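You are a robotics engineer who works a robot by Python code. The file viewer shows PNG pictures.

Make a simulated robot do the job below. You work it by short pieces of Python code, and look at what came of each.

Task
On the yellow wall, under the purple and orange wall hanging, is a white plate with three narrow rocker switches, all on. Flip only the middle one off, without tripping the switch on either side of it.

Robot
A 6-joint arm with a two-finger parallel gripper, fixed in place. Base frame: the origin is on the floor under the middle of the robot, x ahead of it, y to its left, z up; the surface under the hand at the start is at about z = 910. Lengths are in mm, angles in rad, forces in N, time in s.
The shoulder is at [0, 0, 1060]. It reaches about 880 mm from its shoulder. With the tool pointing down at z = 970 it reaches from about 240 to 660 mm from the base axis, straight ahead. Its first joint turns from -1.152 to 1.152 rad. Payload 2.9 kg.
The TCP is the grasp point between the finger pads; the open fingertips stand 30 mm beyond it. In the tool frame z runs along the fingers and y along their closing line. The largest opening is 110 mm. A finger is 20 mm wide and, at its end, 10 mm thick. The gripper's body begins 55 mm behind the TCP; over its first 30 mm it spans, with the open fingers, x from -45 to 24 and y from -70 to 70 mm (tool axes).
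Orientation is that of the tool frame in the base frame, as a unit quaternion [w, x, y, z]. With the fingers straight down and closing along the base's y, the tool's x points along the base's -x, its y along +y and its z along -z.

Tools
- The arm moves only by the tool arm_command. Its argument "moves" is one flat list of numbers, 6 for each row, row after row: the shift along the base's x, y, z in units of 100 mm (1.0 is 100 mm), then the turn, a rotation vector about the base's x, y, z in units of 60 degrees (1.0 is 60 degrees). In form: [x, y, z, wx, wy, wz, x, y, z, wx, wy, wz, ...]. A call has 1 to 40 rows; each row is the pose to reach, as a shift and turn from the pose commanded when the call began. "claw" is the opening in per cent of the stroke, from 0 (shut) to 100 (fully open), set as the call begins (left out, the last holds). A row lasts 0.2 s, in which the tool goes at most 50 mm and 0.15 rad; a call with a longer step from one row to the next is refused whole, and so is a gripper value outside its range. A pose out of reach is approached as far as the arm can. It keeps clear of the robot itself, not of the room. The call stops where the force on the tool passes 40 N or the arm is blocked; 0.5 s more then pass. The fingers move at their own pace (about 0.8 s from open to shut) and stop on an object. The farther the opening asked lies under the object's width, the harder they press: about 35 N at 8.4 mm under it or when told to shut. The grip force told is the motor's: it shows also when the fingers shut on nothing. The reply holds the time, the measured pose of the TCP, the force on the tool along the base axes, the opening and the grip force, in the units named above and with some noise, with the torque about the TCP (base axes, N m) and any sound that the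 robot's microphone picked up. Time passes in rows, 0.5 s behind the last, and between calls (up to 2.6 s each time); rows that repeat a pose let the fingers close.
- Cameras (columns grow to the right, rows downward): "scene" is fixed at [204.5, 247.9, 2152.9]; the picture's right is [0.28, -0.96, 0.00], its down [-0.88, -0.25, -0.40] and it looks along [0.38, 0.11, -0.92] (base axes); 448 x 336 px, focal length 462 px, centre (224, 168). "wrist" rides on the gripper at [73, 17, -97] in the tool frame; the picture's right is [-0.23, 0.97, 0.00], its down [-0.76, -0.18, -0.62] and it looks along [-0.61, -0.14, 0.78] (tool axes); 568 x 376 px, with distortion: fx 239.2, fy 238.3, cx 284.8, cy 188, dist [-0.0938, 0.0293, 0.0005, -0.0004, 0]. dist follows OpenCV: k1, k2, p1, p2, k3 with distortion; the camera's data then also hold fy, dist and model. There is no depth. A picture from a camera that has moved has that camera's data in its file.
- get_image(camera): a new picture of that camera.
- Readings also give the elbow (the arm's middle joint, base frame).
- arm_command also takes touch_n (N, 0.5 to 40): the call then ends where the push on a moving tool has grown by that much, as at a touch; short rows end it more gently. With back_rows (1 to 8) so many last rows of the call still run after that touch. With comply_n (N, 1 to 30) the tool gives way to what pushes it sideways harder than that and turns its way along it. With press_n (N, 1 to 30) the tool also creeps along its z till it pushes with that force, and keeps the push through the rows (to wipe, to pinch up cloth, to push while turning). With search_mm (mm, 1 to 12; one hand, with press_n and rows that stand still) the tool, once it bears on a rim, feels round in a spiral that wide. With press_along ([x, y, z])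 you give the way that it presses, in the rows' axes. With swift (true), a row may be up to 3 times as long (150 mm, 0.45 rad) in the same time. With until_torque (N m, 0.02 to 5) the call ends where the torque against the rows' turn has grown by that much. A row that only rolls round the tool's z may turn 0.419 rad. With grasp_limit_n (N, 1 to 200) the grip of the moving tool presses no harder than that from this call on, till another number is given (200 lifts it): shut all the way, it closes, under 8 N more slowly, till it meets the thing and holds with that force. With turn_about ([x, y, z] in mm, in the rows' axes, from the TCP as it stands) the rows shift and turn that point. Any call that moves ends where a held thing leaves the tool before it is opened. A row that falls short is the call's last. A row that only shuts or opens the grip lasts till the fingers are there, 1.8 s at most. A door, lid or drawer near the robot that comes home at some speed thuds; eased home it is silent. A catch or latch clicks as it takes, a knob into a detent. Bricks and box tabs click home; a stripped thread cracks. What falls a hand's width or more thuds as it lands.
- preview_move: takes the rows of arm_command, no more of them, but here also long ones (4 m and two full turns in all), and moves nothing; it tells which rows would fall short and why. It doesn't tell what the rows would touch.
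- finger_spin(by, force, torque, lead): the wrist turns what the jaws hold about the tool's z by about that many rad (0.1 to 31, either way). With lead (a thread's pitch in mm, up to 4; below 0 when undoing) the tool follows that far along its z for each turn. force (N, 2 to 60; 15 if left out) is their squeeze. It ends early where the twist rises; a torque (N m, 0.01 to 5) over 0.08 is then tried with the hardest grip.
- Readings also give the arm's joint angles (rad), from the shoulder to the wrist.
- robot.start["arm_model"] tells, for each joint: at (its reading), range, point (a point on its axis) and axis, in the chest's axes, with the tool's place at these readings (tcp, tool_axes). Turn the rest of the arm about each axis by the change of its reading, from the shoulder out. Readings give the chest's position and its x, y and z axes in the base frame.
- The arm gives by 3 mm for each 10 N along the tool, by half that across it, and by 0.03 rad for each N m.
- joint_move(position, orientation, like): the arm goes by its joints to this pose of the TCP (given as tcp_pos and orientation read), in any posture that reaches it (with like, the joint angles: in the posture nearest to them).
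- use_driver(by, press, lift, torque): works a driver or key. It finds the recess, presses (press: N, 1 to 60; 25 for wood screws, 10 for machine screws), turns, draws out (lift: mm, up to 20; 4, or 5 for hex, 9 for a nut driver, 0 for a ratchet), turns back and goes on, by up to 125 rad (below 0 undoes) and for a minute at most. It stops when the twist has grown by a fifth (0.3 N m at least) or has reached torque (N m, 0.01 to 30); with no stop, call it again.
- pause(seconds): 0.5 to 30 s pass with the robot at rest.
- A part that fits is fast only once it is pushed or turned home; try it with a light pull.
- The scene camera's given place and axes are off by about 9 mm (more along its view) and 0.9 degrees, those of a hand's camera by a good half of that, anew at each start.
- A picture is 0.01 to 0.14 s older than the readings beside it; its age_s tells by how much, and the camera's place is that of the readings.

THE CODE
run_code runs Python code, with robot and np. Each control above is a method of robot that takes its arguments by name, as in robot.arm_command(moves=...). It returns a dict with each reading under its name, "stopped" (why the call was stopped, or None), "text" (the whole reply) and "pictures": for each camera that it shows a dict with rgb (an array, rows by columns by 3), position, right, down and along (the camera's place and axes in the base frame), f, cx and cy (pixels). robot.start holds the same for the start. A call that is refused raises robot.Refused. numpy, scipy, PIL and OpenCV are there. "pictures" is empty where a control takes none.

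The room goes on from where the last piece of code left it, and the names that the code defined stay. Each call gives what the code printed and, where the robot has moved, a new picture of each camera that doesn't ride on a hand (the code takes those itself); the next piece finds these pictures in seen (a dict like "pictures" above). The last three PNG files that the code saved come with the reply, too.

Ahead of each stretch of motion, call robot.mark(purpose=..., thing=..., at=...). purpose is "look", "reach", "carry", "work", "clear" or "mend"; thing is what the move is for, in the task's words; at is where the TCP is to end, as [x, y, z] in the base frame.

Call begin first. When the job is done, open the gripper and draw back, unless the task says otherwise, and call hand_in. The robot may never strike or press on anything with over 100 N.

Request:
begin()

```text
The code runs in /workdir/runs/start0.
clock: 0.0
tcp_pos: [366.0, 49.1, 1280.1]
orientation: [0.0, 0.0, 1.0, 0.0]
contact_force: [0.2, -0.8, -0.1]
moment: [-0.01, 0.02, 0.02]
grip_width: 110.0
grip_force: 0.0
joint angles: [-0.134, 0.089, 0.0, 1.389, 0.003, 1.663, 0.131]
elbow: [59.5, 6.3, 1421.6]
chest position: [-1.5, -0.1, 1059.5]
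chest axes: [[1.0, 0.0, 0.0], [0.0, 1.0, 0.0], [0.0, 0.0, 1.0]]
at 0 s; pictures: scene
```

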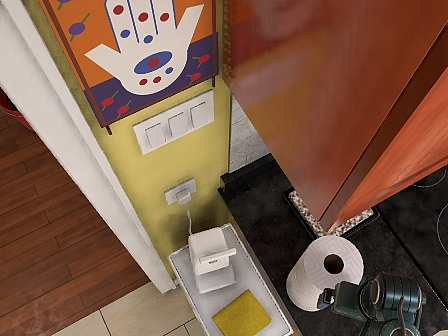

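```python
from PIL import Image
import json
print({k:v for k,v in robot.start.items() if k not in('pictures','text')})
s=robot.get_image(camera='scene'); w=robot.get_image(camera='wrist')
S=s['pictures']['scene']; W=w['pictures']['wrist']
print({k:v for k,v in S.items() if k!='rgb'});print({k:v for k,v in W.items() if k!='rgb'})
Image.fromarray(S['rgb']).resize((1344,1008),Image.BICUBIC).save('s.png')
Image.fromarray(S['rgb'][70:180,115:235]).resize((1200,1100),Image.BICUBIC).save('s2.png')
Image.fromarray(W['rgb']).resize((1136,752),Image.BICUBIC).save('w.png')
```

```text
{'stopped': None, 'clock': 0.0, 'tcp_pos': [366.0, 49.1, 1280.1], 'orientation': [0.0, 0.0, 1.0, 0.0], 'contact_force': [0.2, -0.8, -0.1], 'moment': [-0.01, 0.02, 0.02], 'grip_width': 110.0, 'grip_force': 0.0, 'joint angles': [-0.134, 0.089, 0.0, 1.389, 0.003, 1.663, 0.131], 'elbow': [59.5, 6.3, 1421.6], 'chest position': [-1.5, -0.1, 1059.5], 'chest axes': [[1.0, 0.0, 0.0], [0.0, 1.0, 0.0], [0.0, 0.0, 1.0]], 'arm_model': {'at': [-0.13491, 0.08831, 0.0, 1.38876, 0.00332, 1.664, 0.1316], 'range': [[-1.11701, 1.11701], [-1.46608, 2.05949], [0.0, 0.0], [0.03491, 2.56563], [-1.46608, 1.46608], [-2.00713, 2.00713], [-3.00197, 3.00197]], 'point': [[0.0, 0.0, -119.0], [0.0, 0.0, 0.0], [9.6, 1.3, 109.7], [60.8, 8.2, 363.2], [306.9, 41.7, 415.8], [366.7, 49.6, 421.4], [366.7, 49.6, 355.4]], 'axis': [[0.0, 0.0, -1.0], [-0.1345, 0.9909, 0.0], [0.0, 0.0, 0.0], [-0.1345, 0.9909, 0.0], [0.0927, 0.0126, -0.9956], [-0.1313, 0.9913, 0.0003], [0.0005, 0.0004, -1.0]], 'slides': [False, False, False, False, False, False, False], 'tcp': [366.8, 49.6, 220.4], 'tool_axes': [[-1.0, -0.0001, -0.0005], [-0.0001, 1.0, 0.0004], [0.0005, 0.0004, -1.0]]}}
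{'position': array([ 204.5,  247.9, 2152.9]), 'right': array([ 0.2769, -0.9609,  0.    ]), 'down': array([-0.8824, -0.2543, -0.3958]), 'along': array([ 0.3803,  0.1096, -0.9183]), 'f': 461.6, 'cx': 224.0, 'cy': 168.0, 'age_s': 0.094}
{'position': array([ 293.2,   66.9, 1378.4]), 'right': array([0.2269, 0.974 , 0.0018]), 'down': array([ 0.7624, -0.1787,  0.6219]), 'along': array([ 0.606 , -0.1397, -0.7831]), 'f': 239.2, 'cx': 284.8, 'cy': 188.0, 'fy': 238.3, 'dist': array([-0.0938,  0.0293,  0.0005, -0.0004,  0.    ]), 'model': 'radial', 'age_s': 0.084}
at 0 s; pictures: s.png, s2.png, w.png
```

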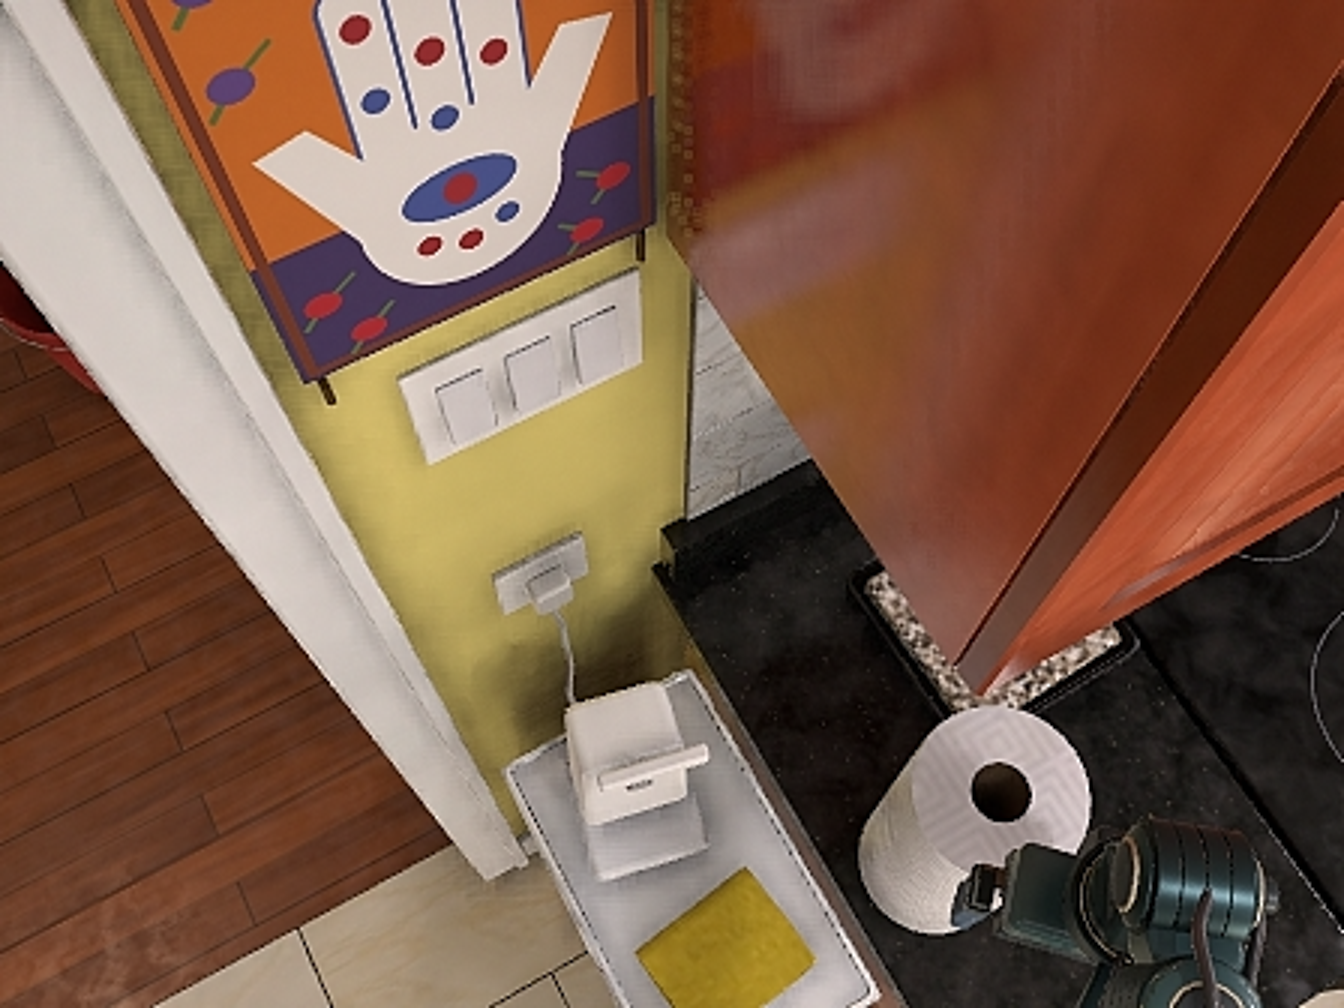

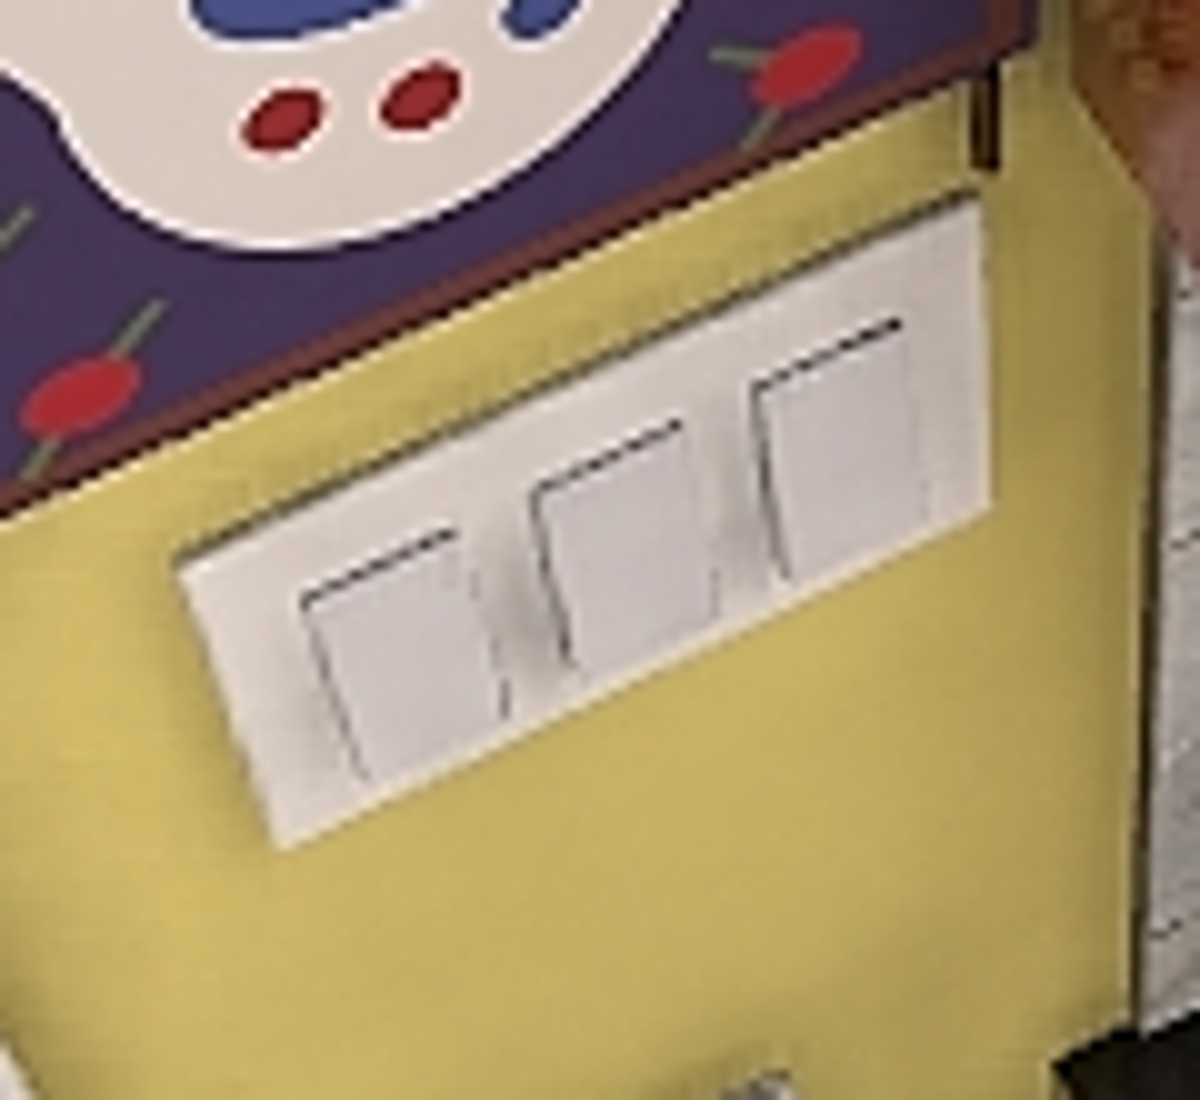

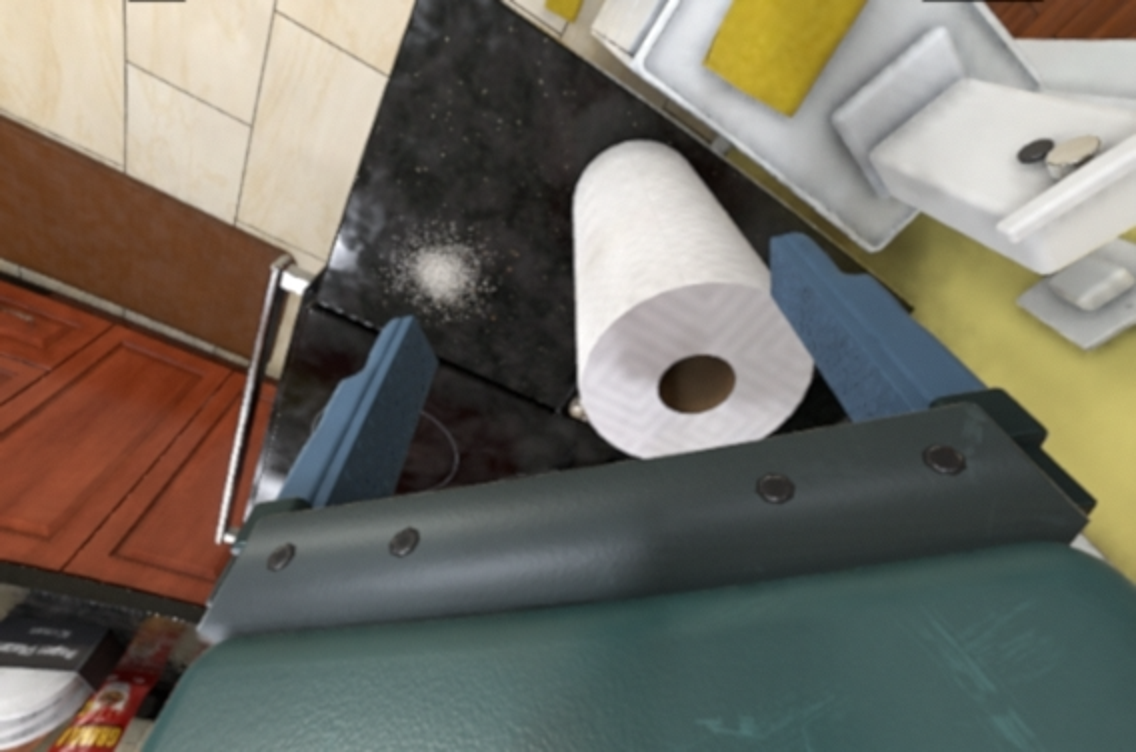

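```python
import cv2
np.set_printoptions(precision=3,suppress=True,linewidth=150)
def ray(C,u,v):
    if 'dist' in C:
        K=np.array([[C['f'],0,C['cx']],[0,C['fy'],C['cy']],[0,0,1]])
        x,y=cv2.undistortPointsIter(np.array([[[u,v]]],float),K,np.array(C['dist']),None,None,(3,100,1e-9))[0,0]
    else:
        x=(u-C['cx'])/C['f'];y=(v-C['cy'])/C['f']
    d=np.array(C['along'])+x*np.array(C['right'])+y*np.array(C['down'])
    return np.array(C['position'],float),d/np.linalg.norm(d)
def proj(C,P):
    d=np.array(P,float)-C['position']; x=d@C['right']/(d@C['along']); y=d@C['down']/(d@C['along'])
    if 'dist' in C:
        k1,k2,p1,p2,k3=C['dist'];r=x*x+y*y;g=1+k1*r+k2*r*r+k3*r**3
        x,y=x*g+2*p1*x*y+p2*(r+2*x*x),y*g+p1*(r+2*y*y)+2*p2*x*y
    return np.array([C['cx']+C['f']*x,C['cy']+C.get('fy',C['f'])*y])
def tri(*rs):
    A=np.zeros((3,3));b=np.zeros(3)
    for o,d in rs:
        M=np.eye(3)-np.outer(d,d);A+=M;b+=M@o
    P=np.linalg.solve(A,b)
    return P,[round(float(np.linalg.norm(np.cross(P-o,d))),1) for o,d in rs]
def onz(C,u,v,z):
    o,d=ray(C,u,v);return o+d*(z-o[2])/d[2]
pairs={'rollhole':((1001,792),(697,384)),'spongeA':((747,868),(790,116)),'spongeB':((817,962),(705,64)),'traycorner':((692,672),(874,252)),
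'outlet_tr':((582,533),(1088,349)),'outlet_br':((587,573),(1018,301)),'handle_r':((708,752),(1005,232))}
for k,(a,b) in pairs.items():
    print(k,tri(ray(S,a[0]/3,a[1]/3),ray(W,b[0]/2,b[1]/2)))
for n,uv in {'counter_corner':(655,570),'counter_edge':(890,990),'backsplash_top_a':(686,520),'b':(812,460)}.items():
    print(n,onz(S,uv[0]/3,uv[1]/3,910))
for z in (1200,1300,1400):
    a=onz(S,115+17.5,70+57,z);b=onz(S,115+98,70+20,z);print(z,a,b,np.linalg.norm(b-a),np.degrees(np.arctan2(*(b-a)[[1,0]])))
Image.fromarray(S['rgb'][160:290,150:280]).resize((1170,1170),Image.BICUBIC).save('s2.png')
Image.fromarray(W['rgb'][0:200,368:568]).resize((1200,1200),Image.BICUBIC).save('w.png')
```

```text
rollhole (array([ 451.1  ,   89.637, 1203.004]), [5.1, 5.1])
spongeA (array([401.175, 236.443, 932.795]), [1.7, 1.7])
spongeB (array([342.297, 161.962, 955.254]), [3.7, 3.7])
traycorner (array([555.53 , 330.723, 926.203]), [1.0, 1.0])
outlet_tr (array([ 602.847,  443.312, 1073.256]), [2.5, 2.5])
outlet_br (array([597.135, 440.344, 997.295]), [0.8, 0.8])
handle_r (array([ 441.814,  288.627, 1127.521]), [0.6, 0.6])
counter_corner [648.584 392.826 910.   ]
counter_edge [338.77  93.99 910.  ]
backsplash_top_a [706.717 378.466 910.   ]
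b [803.265 276.08  910.   ]
1200 [ 640.181  596.046 1200.   ] [ 789.621  444.284 1200.   ] 212.98810062103686 -45.44178388179125
1300 [ 594.46  559.51 1300.  ] [ 728.217  423.675 1300.   ] 190.6365316609114 -45.44178388179123
1400 [ 548.738  522.975 1400.   ] [ 666.812  403.066 1400.   ] 168.28496270078563 -45.44178388179127
at 0 s; pictures: s2.png, w.png
```

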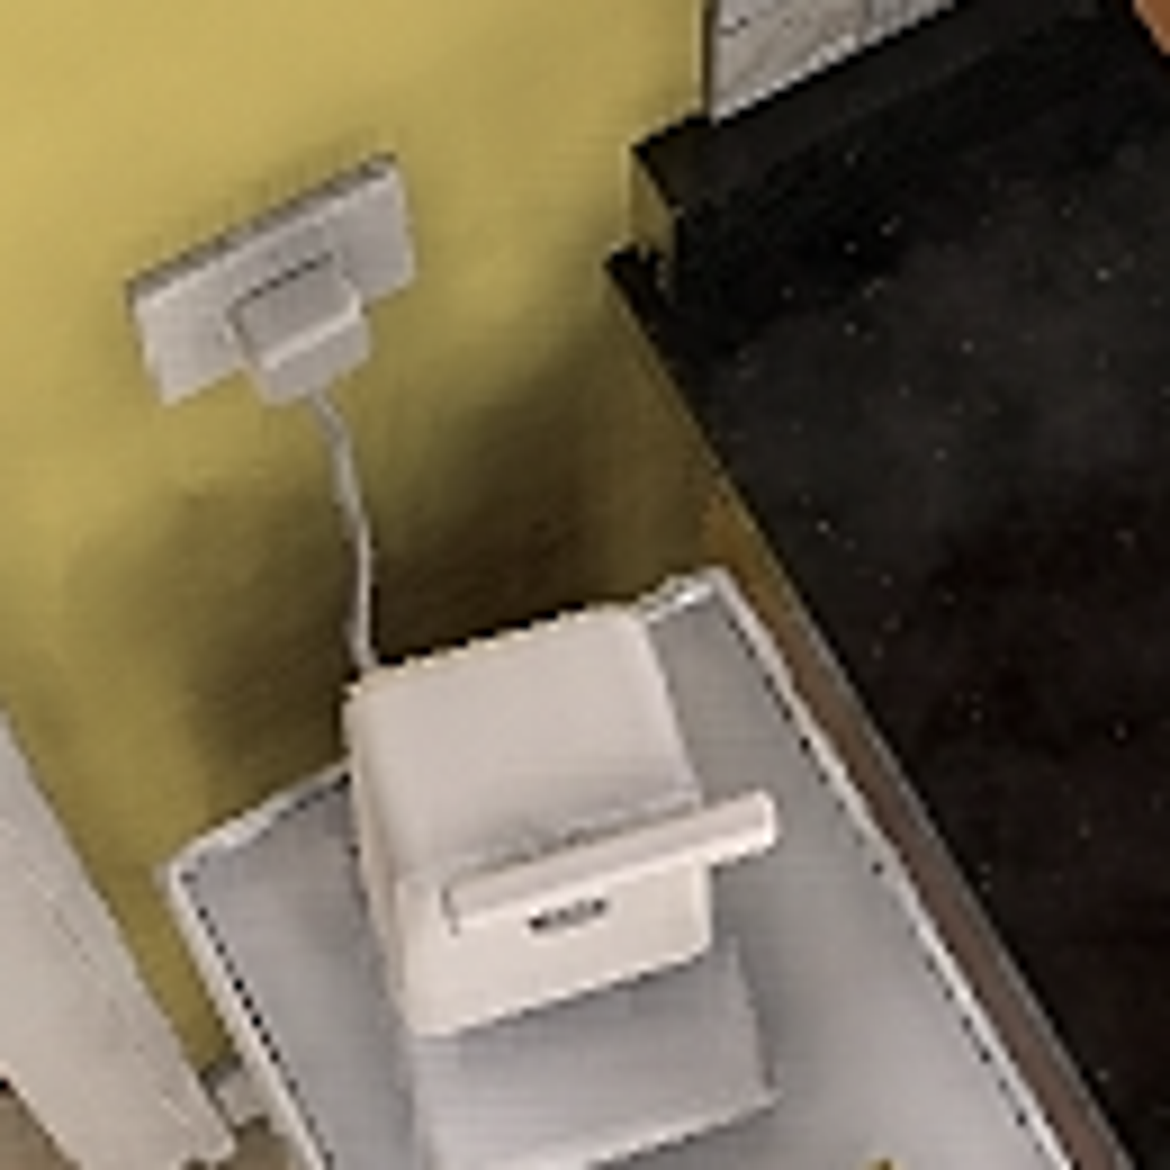

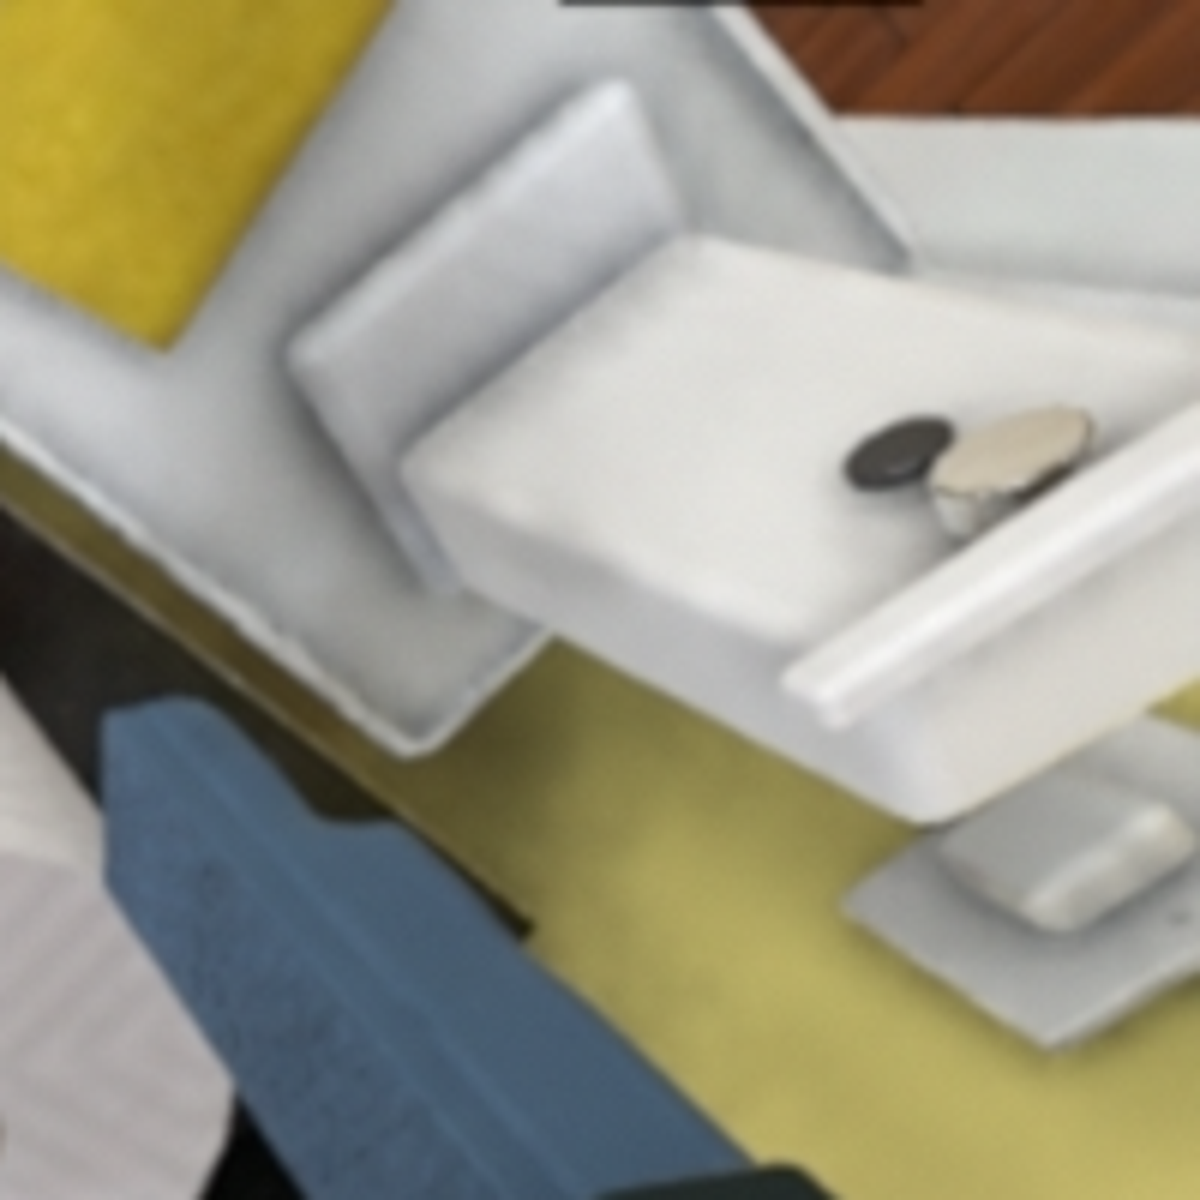

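```python
a=np.radians(44.5); n=np.array([np.cos(a),np.sin(a),0]); l=np.array([-np.sin(a),np.cos(a),0]); up=np.array([0,0,1.])
def onw(C,u,v,D):
    o,d=ray(C,u,v);return o+d*(D-o@n)/(d@n)
def wc(P): return np.array([P@n,P@l,P[2]])
def cw(a,b,c): return a*n+b*l+c*up
for k,(u,v) in {'ptl':(178,572),'ptr':(980,203),'pbr':(993,505),'pbl':(280,852),'l_tl':(303,603),'l_tr':(456,533),'m_tl':(535,492),'m_tr':(683,424),'m_bl':(572,672),'m_br':(718,612),'r_tl':(753,388),'r_tr':(903,322)}.items():
    P=onw(S,115+u/10-.5,70+v/10-.5,735);print(k,P,wc(P))
P=onw(S,668/3,237/3,742);print('cab back bottom?',wc(P))
P=onw(S,694/3,280/3,742);print('cab back bottom 2?',wc(P))
for z in (1370,1400,1430,1460):
    print(z,[wc(onz(S,u/3,v/3,z)) for u,v in [(668,237),(694,280),(957,665),(980,697),(1344,487)]])
for k,P in dict(roll=[451,89.6,1203],tcp=[366,49,1280],handle=[442,289,1127]).items(): print(k,wc(np.array(P)))
print([wc(onz(S,u/3,v/3,1135)) for u,v in [(568,710),(662,682),(600,775)]])
```

```text
ptl [ 530.621  508.674 1440.633] [ 735.      -9.105 1440.633]
ptr [ 641.746  395.592 1441.077] [ 735.    -167.65  1441.077]
pbr [ 641.82   395.517 1329.632] [ 735.    -167.755 1329.632]
pbl [ 529.994  509.312 1325.658] [ 735.      -8.21  1325.658]
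l_tl [ 543.963  495.097 1412.141] [ 735.     -28.141 1412.141]
l_tr [ 565.4    473.283 1411.894] [ 735.     -58.725 1411.894]
m_tl [ 576.73   461.753 1413.396] [ 735.     -74.89  1413.396]
m_tr [ 597.888  440.223 1413.261] [ 735.    -105.076 1413.261]
m_bl [ 576.231  462.261 1342.196] [ 735.     -74.177 1342.196]
m_br [ 598.558  439.541 1338.75 ] [ 735.    -106.032 1338.75 ]
r_tl [ 608.066  429.866 1414.495] [ 735.    -119.597 1414.495]
r_tr [ 629.891  407.656 1413.37 ] [ 735.    -150.736 1413.37 ]
cab back bottom? [ 742.    -192.381 1448.877]
cab back bottom 2? [ 742.    -211.322 1387.032]
1370 [array([ 789.323, -217.685, 1370.   ]), array([ 751.393, -216.766, 1370.   ]), array([ 446.437, -225.15 , 1370.   ]), array([ 423.878, -226.344, 1370.   ]), array([ 428.459, -498.358, 1370.   ])]
1400 [array([ 771.324, -208.061, 1400.   ]), array([ 734.848, -207.176, 1400.   ]), array([ 441.577, -215.24 , 1400.   ]), array([ 419.883, -216.388, 1400.   ]), array([ 424.289, -477.979, 1400.   ])]
1430 [array([ 753.326, -198.437, 1430.   ]), array([ 718.302, -197.587, 1430.   ]), array([ 436.717, -205.33 , 1430.   ]), array([ 415.887, -206.432, 1430.   ]), array([ 420.118, -457.599, 1430.   ])]
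1460 [array([ 735.327, -188.812, 1460.   ]), array([ 701.757, -187.998, 1460.   ]), array([ 431.858, -195.419, 1460.   ]), array([ 411.892, -196.476, 1460.   ]), array([ 415.947, -437.22 , 1460.   ])]
roll [ 384.477 -252.203 1203.   ]
tcp [ 295.394 -221.584 1280.   ]
handle [ 517.819 -103.673 1127.   ]
[array([ 594.282,  -26.223, 1135.   ]), array([ 579.765,  -98.696, 1135.   ]), array([ 539.162,  -24.911, 1135.   ])]
at 0 s; pictures: none, as the robot has not moved
```

```python
from scipy.spatial.transform import Rotation as Rot, Slerp
def q2R(q): return Rot.from_quat([q[1],q[2],q[3],q[0]])
p0=np.array([366.,49.1,1280.1]); R0=q2R([0,0,1,0])
def ori(yaw,pitch_down): return Rot.from_euler('z',yaw,degrees=True)*Rot.from_euler('y',-(90-pitch_down),degrees=True)*R0
tgt=cw(735,-90,1352); yaw=np.degrees(np.arctan2(tgt[1],tgt[0])); PD=15
R1=ori(yaw,PD); z1=R1.apply([0,0,1]); p1=tgt-z1*115
print(yaw,p1,R1.as_matrix())
c1=np.array([340,180,1300.]); c2=p1-z1*130; c2[2]=1375
N=18; rows=[]; prev=(p0,R0)
pts=np.array([[x,y,z] for x in(-45,24) for y in(-75,75) for z in(-55,-90,-130)]+[[0,65,30],[0,-65,30],[100,17,-80],[100,17,-120]])
def dcab(P):
    w_=wc(P);return np.linalg.norm([max(0,410-w_[0]),max(0,w_[1]+190),max(0,1420-w_[2])])
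def droll(P): return np.hypot(max(0,np.hypot(P[0]-451,P[1]-90)-62),max(0,P[2]-1205))
for i in range(1,N+1):
    t=i/N; s=0.5*t+0.5*(3*t*t-2*t**3)
    p=(1-s)**3*p0+3*s*(1-s)**2*c1+3*s*s*(1-s)*c2+s**3*p1
    R=ori(yaw*(1-(1-s)**1.8),90-(90-PD)*s**1.25)
    rows+=list((p-p0)/100)+list((R*R0.inv()).as_rotvec()/np.radians(60))
    wr=p-R.apply([0,0,201]); G=p+R.apply(pts)
    print(i,p,'step %.0f %.3f'%(np.linalg.norm(p-prev[0]),(R*prev[1].inv()).magnitude()),'wrist r %.0f z %.0f dcab %.0f'%(np.hypot(*wr[:2]),wr[2],dcab(wr)),'grip cab %.0f roll %.0f'%(min(map(dcab,G)),min(map(droll,G))))
    prev=(p,R)
rows=[float(x) for x in rows]
print(robot.preview_move(moves=rows)['text'])
```

```text
37.51894259317021 [ 499.216  383.325 1381.764] [[-0.205 -0.609  0.766]
 [-0.158  0.793  0.588]
 [-0.966  0.    -0.259]]
1 [ 363.751   61.745 1282.192] step 13 0.042 wrist r 365 z 1483 dcab 110 grip cab 27 roll 58
2 [ 361.669   77.568 1285.267] step 16 0.056 wrist r 360 z 1486 dcab 105 grip cab 32 roll 67
3 [ 360.253   96.113 1289.466] step 19 0.068 wrist r 354 z 1490 dcab 102 grip cab 49 roll 65
4 [ 359.966  116.899 1294.865] step 21 0.078 wrist r 349 z 1494 dcab 103 grip cab 70 roll 64
5 [ 361.2    139.428 1301.447] step 24 0.087 wrist r 345 z 1498 dcab 108 grip cab 74 roll 67
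6 [ 364.252  163.184 1309.093] step 25 0.094 wrist r 343 z 1502 dcab 116 grip cab 55 roll 75
7 [ 369.302  187.644 1317.585] step 26 0.100 wrist r 342 z 1505 dcab 124 grip cab 36 roll 85
8 [ 376.41   212.29  1326.626] step 27 0.104 wrist r 344 z 1507 dcab 133 grip cab 20 roll 96
9 [ 385.51   236.622 1335.858] step 28 0.106 wrist r 348 z 1507 dcab 139 grip cab 20 roll 111
10 [ 396.417  260.169 1344.901] step 27 0.107 wrist r 353 z 1505 dcab 144 grip cab 25 roll 131
11 [ 408.842  282.511 1353.385] step 27 0.106 wrist r 361 z 1501 dcab 146 grip cab 33 roll 153
12 [ 422.402  303.284 1360.988] step 26 0.103 wrist r 370 z 1495 dcab 146 grip cab 39 roll 176
13 [ 436.641  322.193 1367.464] step 25 0.099 wrist r 381 z 1486 dcab 145 grip cab 43 roll 192
14 [ 451.045  339.014 1372.668] step 23 0.093 wrist r 392 z 1476 dcab 143 grip cab 45 roll 198
15 [ 465.068  353.6   1376.571] step 21 0.086 wrist r 404 z 1465 dcab 141 grip cab 46 roll 202
16 [ 478.145  365.864 1379.254] step 18 0.077 wrist r 415 z 1454 dcab 140 grip cab 46 roll 204
17 [ 489.711  375.773 1380.901] step 15 0.065 wrist r 426 z 1443 dcab 138 grip cab 45 roll 204
18 [ 499.216  383.325 1381.764] step 12 0.053 wrist r 435 z 1434 dcab 137 grip cab 44 roll 204
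would fall short: row 6, 7, 8, 9, 10, 11, 12, 13, 14, 15, 16, 17, 18 (row 6: joint 4 at its end (1 is at the shoulder); short by 23.0 mm and 0.087 rad; another posture of the arm reaches the last pose)
at 0 s; pictures: scene
```

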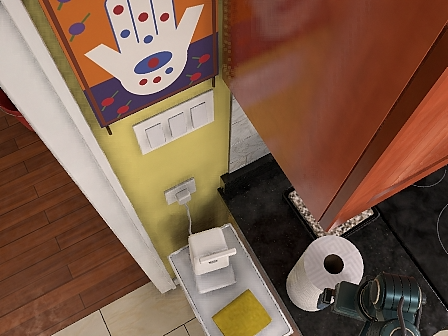

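```python
az0=np.degrees(np.arctan2(p0[1],p0[0]+1.5)); az1=np.degrees(np.arctan2(tgt[1],tgt[0]+1.5))
R1=ori(az1,PD); z1=R1.apply([0,0,1]); p1=tgt-z1*115
B=np.array([-1.5,0,0])
w0=p0+[0,0,201]-B; w1=p1-z1*201-B
N=18; rows=[]; prev=(p0,R0)
for i in range(1,N+1):
    t=i/N; s=0.5*t+0.5*(3*t*t-2*t**3)
    az=az0+(az1-az0)*(1-(1-s)**2.3); sp=s**1.4
    R=ori(az,90-(90-PD)*sp)*Rot.from_euler('z',az0*(1-s),degrees=True)
    r=np.hypot(*w0[:2])+(np.hypot(*w1[:2])-np.hypot(*w0[:2]))*s**2-130*s*(1-s)
    z=w0[2]+(w1[2]-w0[2])*s**1.7
    wr=B+[r*np.cos(np.radians(az)),r*np.sin(np.radians(az)),z]
    p=wr+R.apply([0,0,201])
    rows+=list((p-p0)/100)+list((R*R0.inv()).as_rotvec()/np.radians(60))
    G=p+R.apply(pts)
    print(i,p,'step %.0f %.3f'%(np.linalg.norm(p-prev[0]),(R*prev[1].inv()).magnitude()),'wrist r %.0f z %.0f dcab %.0f'%(np.hypot(*wr[:2]),wr[2],dcab(wr)),'grip cab %.0f roll %.0f'%(min(map(dcab,G)),min(map(droll,G))))
    prev=(p,R)
rows=[float(x) for x in rows]
print(robot.preview_move(moves=rows)['text'])
ex=rows+[float(x) for x in list((p1+z1*105-p0)/100)+rows[-3:]]
print(robot.preview_move(moves=ex)['text'])
```

```text
1 [ 362.068   62.643 1279.974] step 14 0.043 wrist r 365 z 1481 dcab 110 grip cab 28 roll 58
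2 [ 358.99    79.03  1279.663] step 17 0.055 wrist r 361 z 1481 dcab 104 grip cab 34 roll 67
3 [ 356.969   97.612 1279.265] step 19 0.066 wrist r 357 z 1480 dcab 100 grip cab 51 roll 58
4 [ 356.368  117.912 1278.964] step 20 0.075 wrist r 353 z 1479 dcab 100 grip cab 71 roll 49
5 [ 357.515  139.592 1279.033] step 22 0.083 wrist r 350 z 1477 dcab 103 grip cab 75 roll 45
6 [ 360.658  162.386 1279.803] step 23 0.090 wrist r 348 z 1475 dcab 109 grip cab 61 roll 44
7 [ 365.942  186.037 1281.635] step 24 0.096 wrist r 348 z 1473 dcab 116 grip cab 46 roll 47
8 [ 373.398  210.231 1284.866] step 26 0.100 wrist r 350 z 1470 dcab 123 grip cab 32 roll 53
9 [ 382.938  234.563 1289.761] step 27 0.104 wrist r 353 z 1467 dcab 129 grip cab 25 roll 67
10 [ 394.361  258.537 1296.466] step 27 0.106 wrist r 359 z 1463 dcab 133 grip cab 30 roll 88
11 [ 407.353  281.594 1304.968] step 28 0.107 wrist r 366 z 1459 dcab 137 grip cab 38 roll 114
12 [ 421.5    303.17  1315.079] step 28 0.107 wrist r 375 z 1455 dcab 139 grip cab 42 roll 142
13 [ 436.292  322.768 1326.44 ] step 27 0.104 wrist r 385 z 1451 dcab 140 grip cab 45 roll 155
14 [ 451.151  340.012 1338.545] step 26 0.100 wrist r 396 z 1447 dcab 140 grip cab 47 roll 169
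15 [ 465.458  354.689 1350.783] step 24 0.093 wrist r 407 z 1443 dcab 140 grip cab 46 roll 183
16 [ 478.597  366.75  1362.497] step 21 0.084 wrist r 417 z 1439 dcab 139 grip cab 45 roll 196
17 [ 489.99   376.28  1373.029] step 18 0.073 wrist r 427 z 1436 dcab 138 grip cab 45 roll 200
18 [ 499.133  383.433 1381.764] step 15 0.059 wrist r 435 z 1434 dcab 137 grip cab 44 roll 204
every row is in reach
every row is in reach
at 0 s; pictures: scene
```

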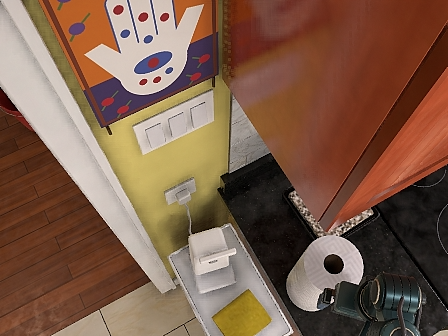

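```python
robot.mark(purpose='reach',thing='middle rocker switch',at=[float(x) for x in p1])
r=robot.arm_command(moves=rows,claw=0)
print(r['text'])
W1=robot.get_image(camera='wrist')['pictures']['wrist']
S1=robot.get_image(camera='scene')['pictures']['scene']
print({k:v for k,v in W1.items() if k!='rgb'})
Image.fromarray(W1['rgb']).resize((1704,1128),Image.BICUBIC).save('w.png')
Image.fromarray(S1['rgb']).resize((1344,1008),Image.BICUBIC).save('s.png')
```

```text
clock: 4.1
tcp_pos: [500.6, 383.8, 1383.1]
orientation: [0.577, -0.254, 0.751, 0.196]
contact_force: [0.5, 0.3, -0.6]
moment: [0.01, -0.02, 0.02]
grip_width: 0.0
grip_force: 26.3
joint angles: [-0.654, 0.267, 0.0, 1.307, 0.0, 0.257, 0.002]
elbow: [98.2, 77.4, 1406.7]
joints allow a turn about the tool's z of: [2.967, -2.967]
chest position: [-1.5, -0.1, 1059.5]
chest axes: [[1.0, 0.0, 0.0], [0.0, 1.0, 0.0], [0.0, 0.0, 1.0]]
{'position': array([ 402. ,  330.6, 1338.5]), 'right': array([-0.545,  0.808,  0.222]), 'down': array([-0.213, -0.39 ,  0.896]), 'along': array([0.811, 0.441, 0.385]), 'f': 239.2, 'cx': 284.8, 'cy': 188.0, 'fy': 238.3, 'dist': array([-0.094,  0.029,  0.001, -0.   ,  0.   ]), 'model': 'radial', 'age_s': 0.087}
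at 4 s; pictures: scene, w.png, s.png
```

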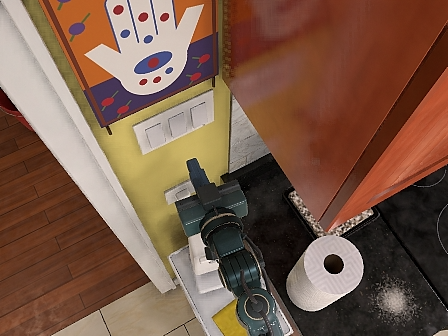

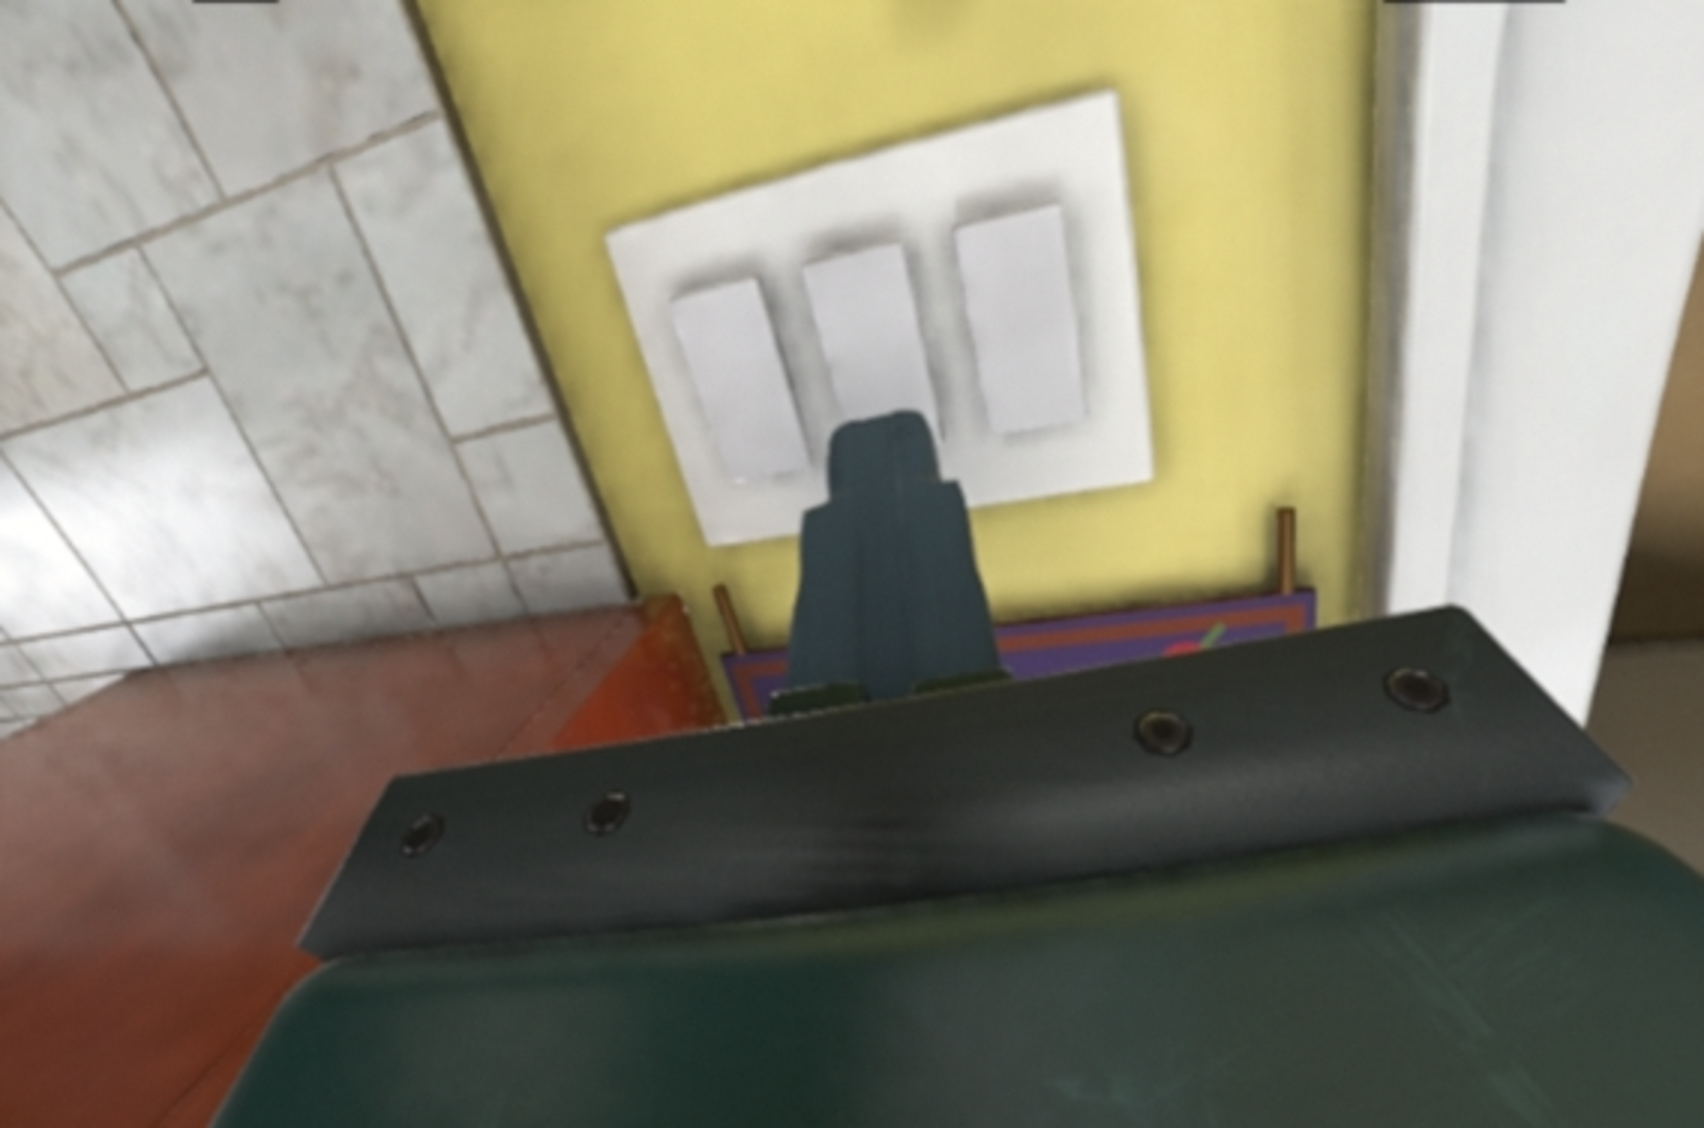

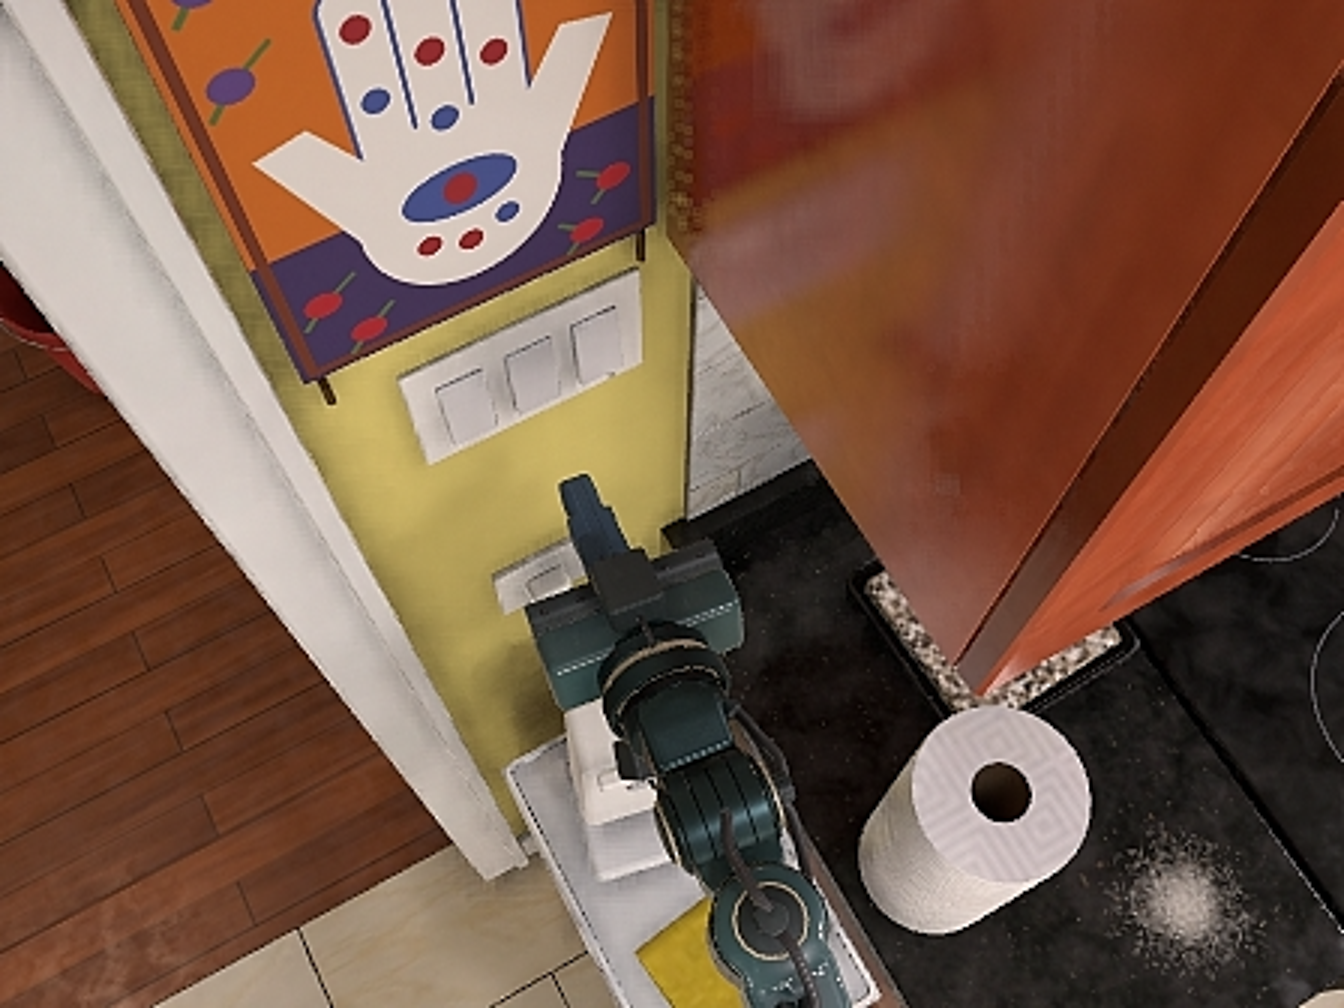

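```python
def avg(cam,k=6):
    ims=[robot.get_image(camera=cam)['pictures'][cam] for _ in range(k)]
    C=dict(ims[-1]);C['rgb']=np.mean([i['rgb'] for i in ims],0).round().astype(np.uint8);return C
W1=avg('wrist');S1=avg('scene')
sc={'ptl':(178,572),'ptr':(980,203),'pbr':(993,505),'pbl':(280,852),'l_tl':(303,606),'l_tr':(456,537),'m_bl':(575,675),'m_br':(718,612),'r_tl':(753,390),'r_tr':(903,325)}
wr_={'ptl':(1153,478),'ptr':(708,546),'pbr':(606,236),'pbl':(1115,91),'l_tl':(1085,421),'l_tr':(993,435),'m_bl':(902,243),'m_br':(804,267),'r_tl':(806,466),'r_tr':(730,480)}
for k in sc:
    u,v=sc[k];uu,vv=wr_[k]
    P,e=tri(ray(S,115+u/10-.5,70+v/10-.5),ray(W1,uu/3-.5,vv/3-.5));print(k,wc(P),e, wc(onw(W1,uu/3-.5,vv/3-.5,735)))
pt=np.array(r['tcp_pos']);Rt=q2R(r['orientation'])
from PIL import ImageDraw
def crop(C,box,k,marks=(),name='c.png',lo=0,hi=255):
    x0,y0,x1,y1=box
    A=np.clip((C['rgb'][y0:y1,x0:x1].astype(float)-lo)*255/(hi-lo),0,255).astype(np.uint8)
    im=Image.fromarray(A).resize(((x1-x0)*k,(y1-y0)*k),Image.BICUBIC);d=ImageDraw.Draw(im)
    for P in marks:
        u,v=(proj(C,P)+.5-[x0,y0])*k;d.ellipse([u-4,v-4,u+4,v+4],fill='red')
    im.save(name);return im
tips=[pt+Rt.apply([x,y,30]) for x in(-10,0,10) for y in(-10,0,10)]
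print(wc(tips[4]))
crop(W1,(190,20,400,240),5,tips,'w.png');crop(S1,(125,80,235,195),10,tips,'s.png')
```

```text
ptl [ 746.32    -9.414 1420.939] [0.9, 0.9] [ 735.     -10.396 1416.773]
ptr [ 747.569 -169.424 1422.636] [3.9, 3.9] [ 735.    -158.516 1417.465]
pbr [ 745.865 -168.951 1311.539] [3.7, 3.7] [ 735.    -159.139 1313.081]
pbl [ 742.741   -9.491 1310.496] [0.5, 0.5] [ 735.     -11.26  1311.542]
l_tl [ 742.373  -28.47  1397.855] [0.6, 0.6] [ 735.     -28.469 1395.844]
l_tr [ 742.284  -58.111 1397.606] [2.0, 2.0] [ 735.     -55.766 1395.48 ]
m_bl [ 737.371  -73.717 1336.081] [1.5, 1.5] [ 735.     -71.922 1336.002]
m_br [ 736.872 -104.148 1336.14 ] [2.4, 2.4] [ 735.    -101.205 1336.072]
r_tl [ 744.535 -121.062 1397.856] [1.9, 1.9] [ 735.    -116.009 1395.169]
r_tr [ 744.361 -151.056 1398.186] [3.5, 3.5] [ 735.    -143.066 1395.364]
[ 654.834  -80.689 1375.384]
at 4 s; pictures: w.png, s.png
```

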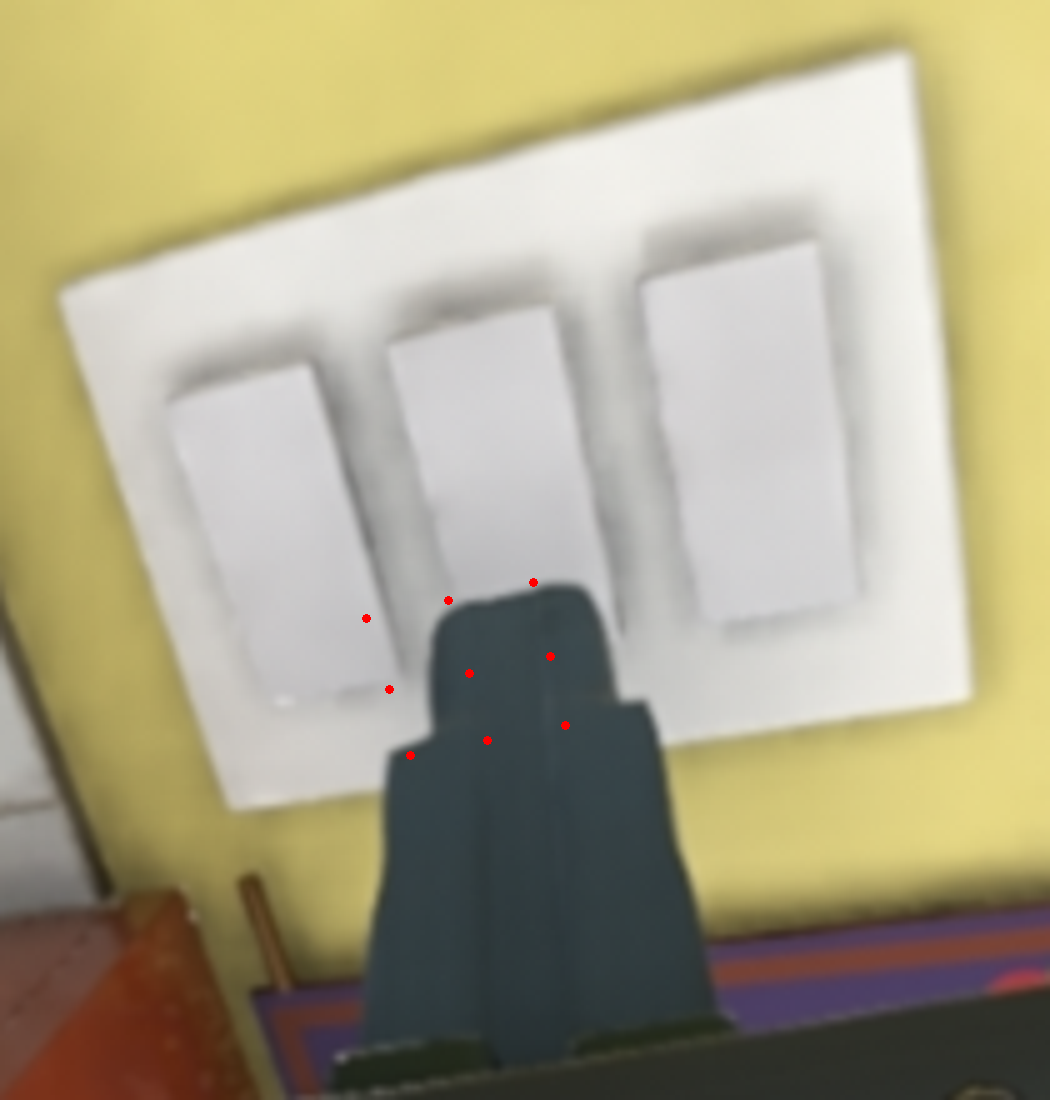

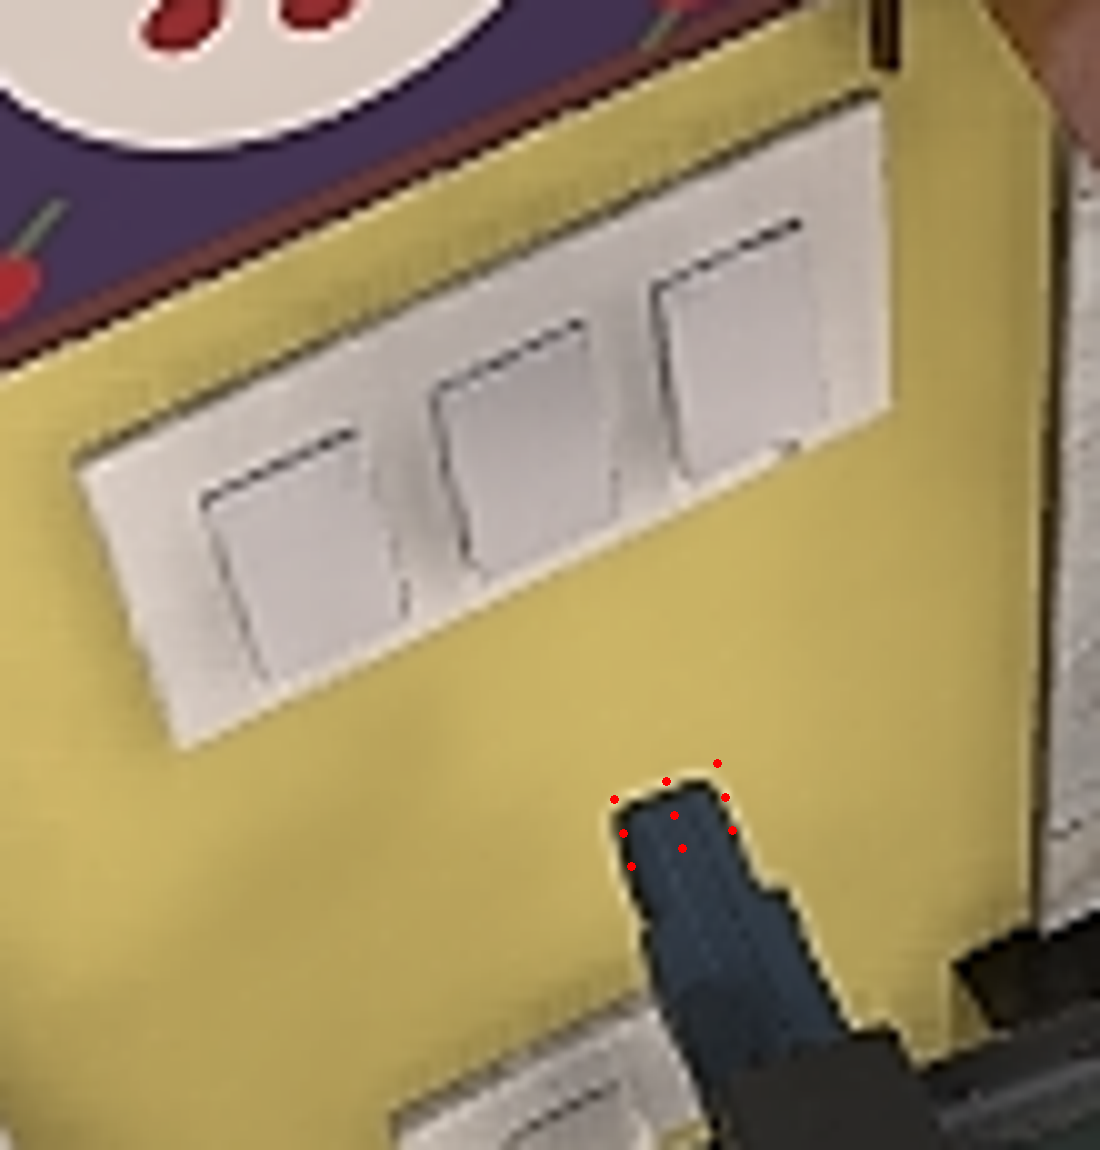

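```python
def path(pa,Ra,pb,Rb,N):
    rv=(Rb*Ra.inv()).as_rotvec();out=[]
    for i in range(1,N+1):
        t=i/N;s=0.5*t+0.5*(3*t*t-2*t**3)
        out+=list((pb-pa)*s/100)+list(rv*s/np.radians(60))
    return [float(x) for x in out]
R2=ori(44.5,15);z2=R2.apply([0,0,1]);p2=cw(718,-90.5,1341)-30*z2
mv=path(p1,R1,p2,R2,5)
pv=robot.preview_move(moves=mv+[float(x) for x in (p2+n*32-p1)/100]+mv[-3:])['text'];print(pv)
if 'every row' in pv:
    robot.mark(purpose='reach',thing='middle rocker switch',at=[float(x) for x in p2])
    r=robot.arm_command(moves=mv);print(r['text'])
    W2=avg('wrist',3);S2=avg('scene',3)
    pt=np.array(r['tcp_pos']);Rt=q2R(r['orientation'])
    tips=[pt+Rt.apply([x,y,30]) for x in(-10,0,10) for y in(-10,0,10)]
    print(wc(tips[4]))
    crop(W2,(140,20,480,280),4,tips,'w.png');crop(S2,(125,80,235,195),10,tips,'s.png')
```

```text
every row is in reach
clock: 5.5
tcp_pos: [555.1, 418.1, 1349.1]
orientation: [0.563, -0.299, 0.735, 0.23]
contact_force: [0.3, 0.0, 0.0]
moment: [0.02, -0.02, 0.05]
grip_width: 0.0
grip_force: 26.4
joint angles: [-0.571, 0.468, 0.0, 1.11, -0.204, 0.255, 0.0]
elbow: [162.0, 103.1, 1374.3]
joints allow a turn about the tool's z of: [2.967, -2.967]
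chest position: [-1.5, -0.1, 1059.5]
chest axes: [[1.0, 0.0, 0.0], [0.0, 1.0, 0.0], [0.0, 0.0, 1.0]]
[ 717.945  -90.937 1341.303]
at 6 s; pictures: scene, w.png, s.png
```

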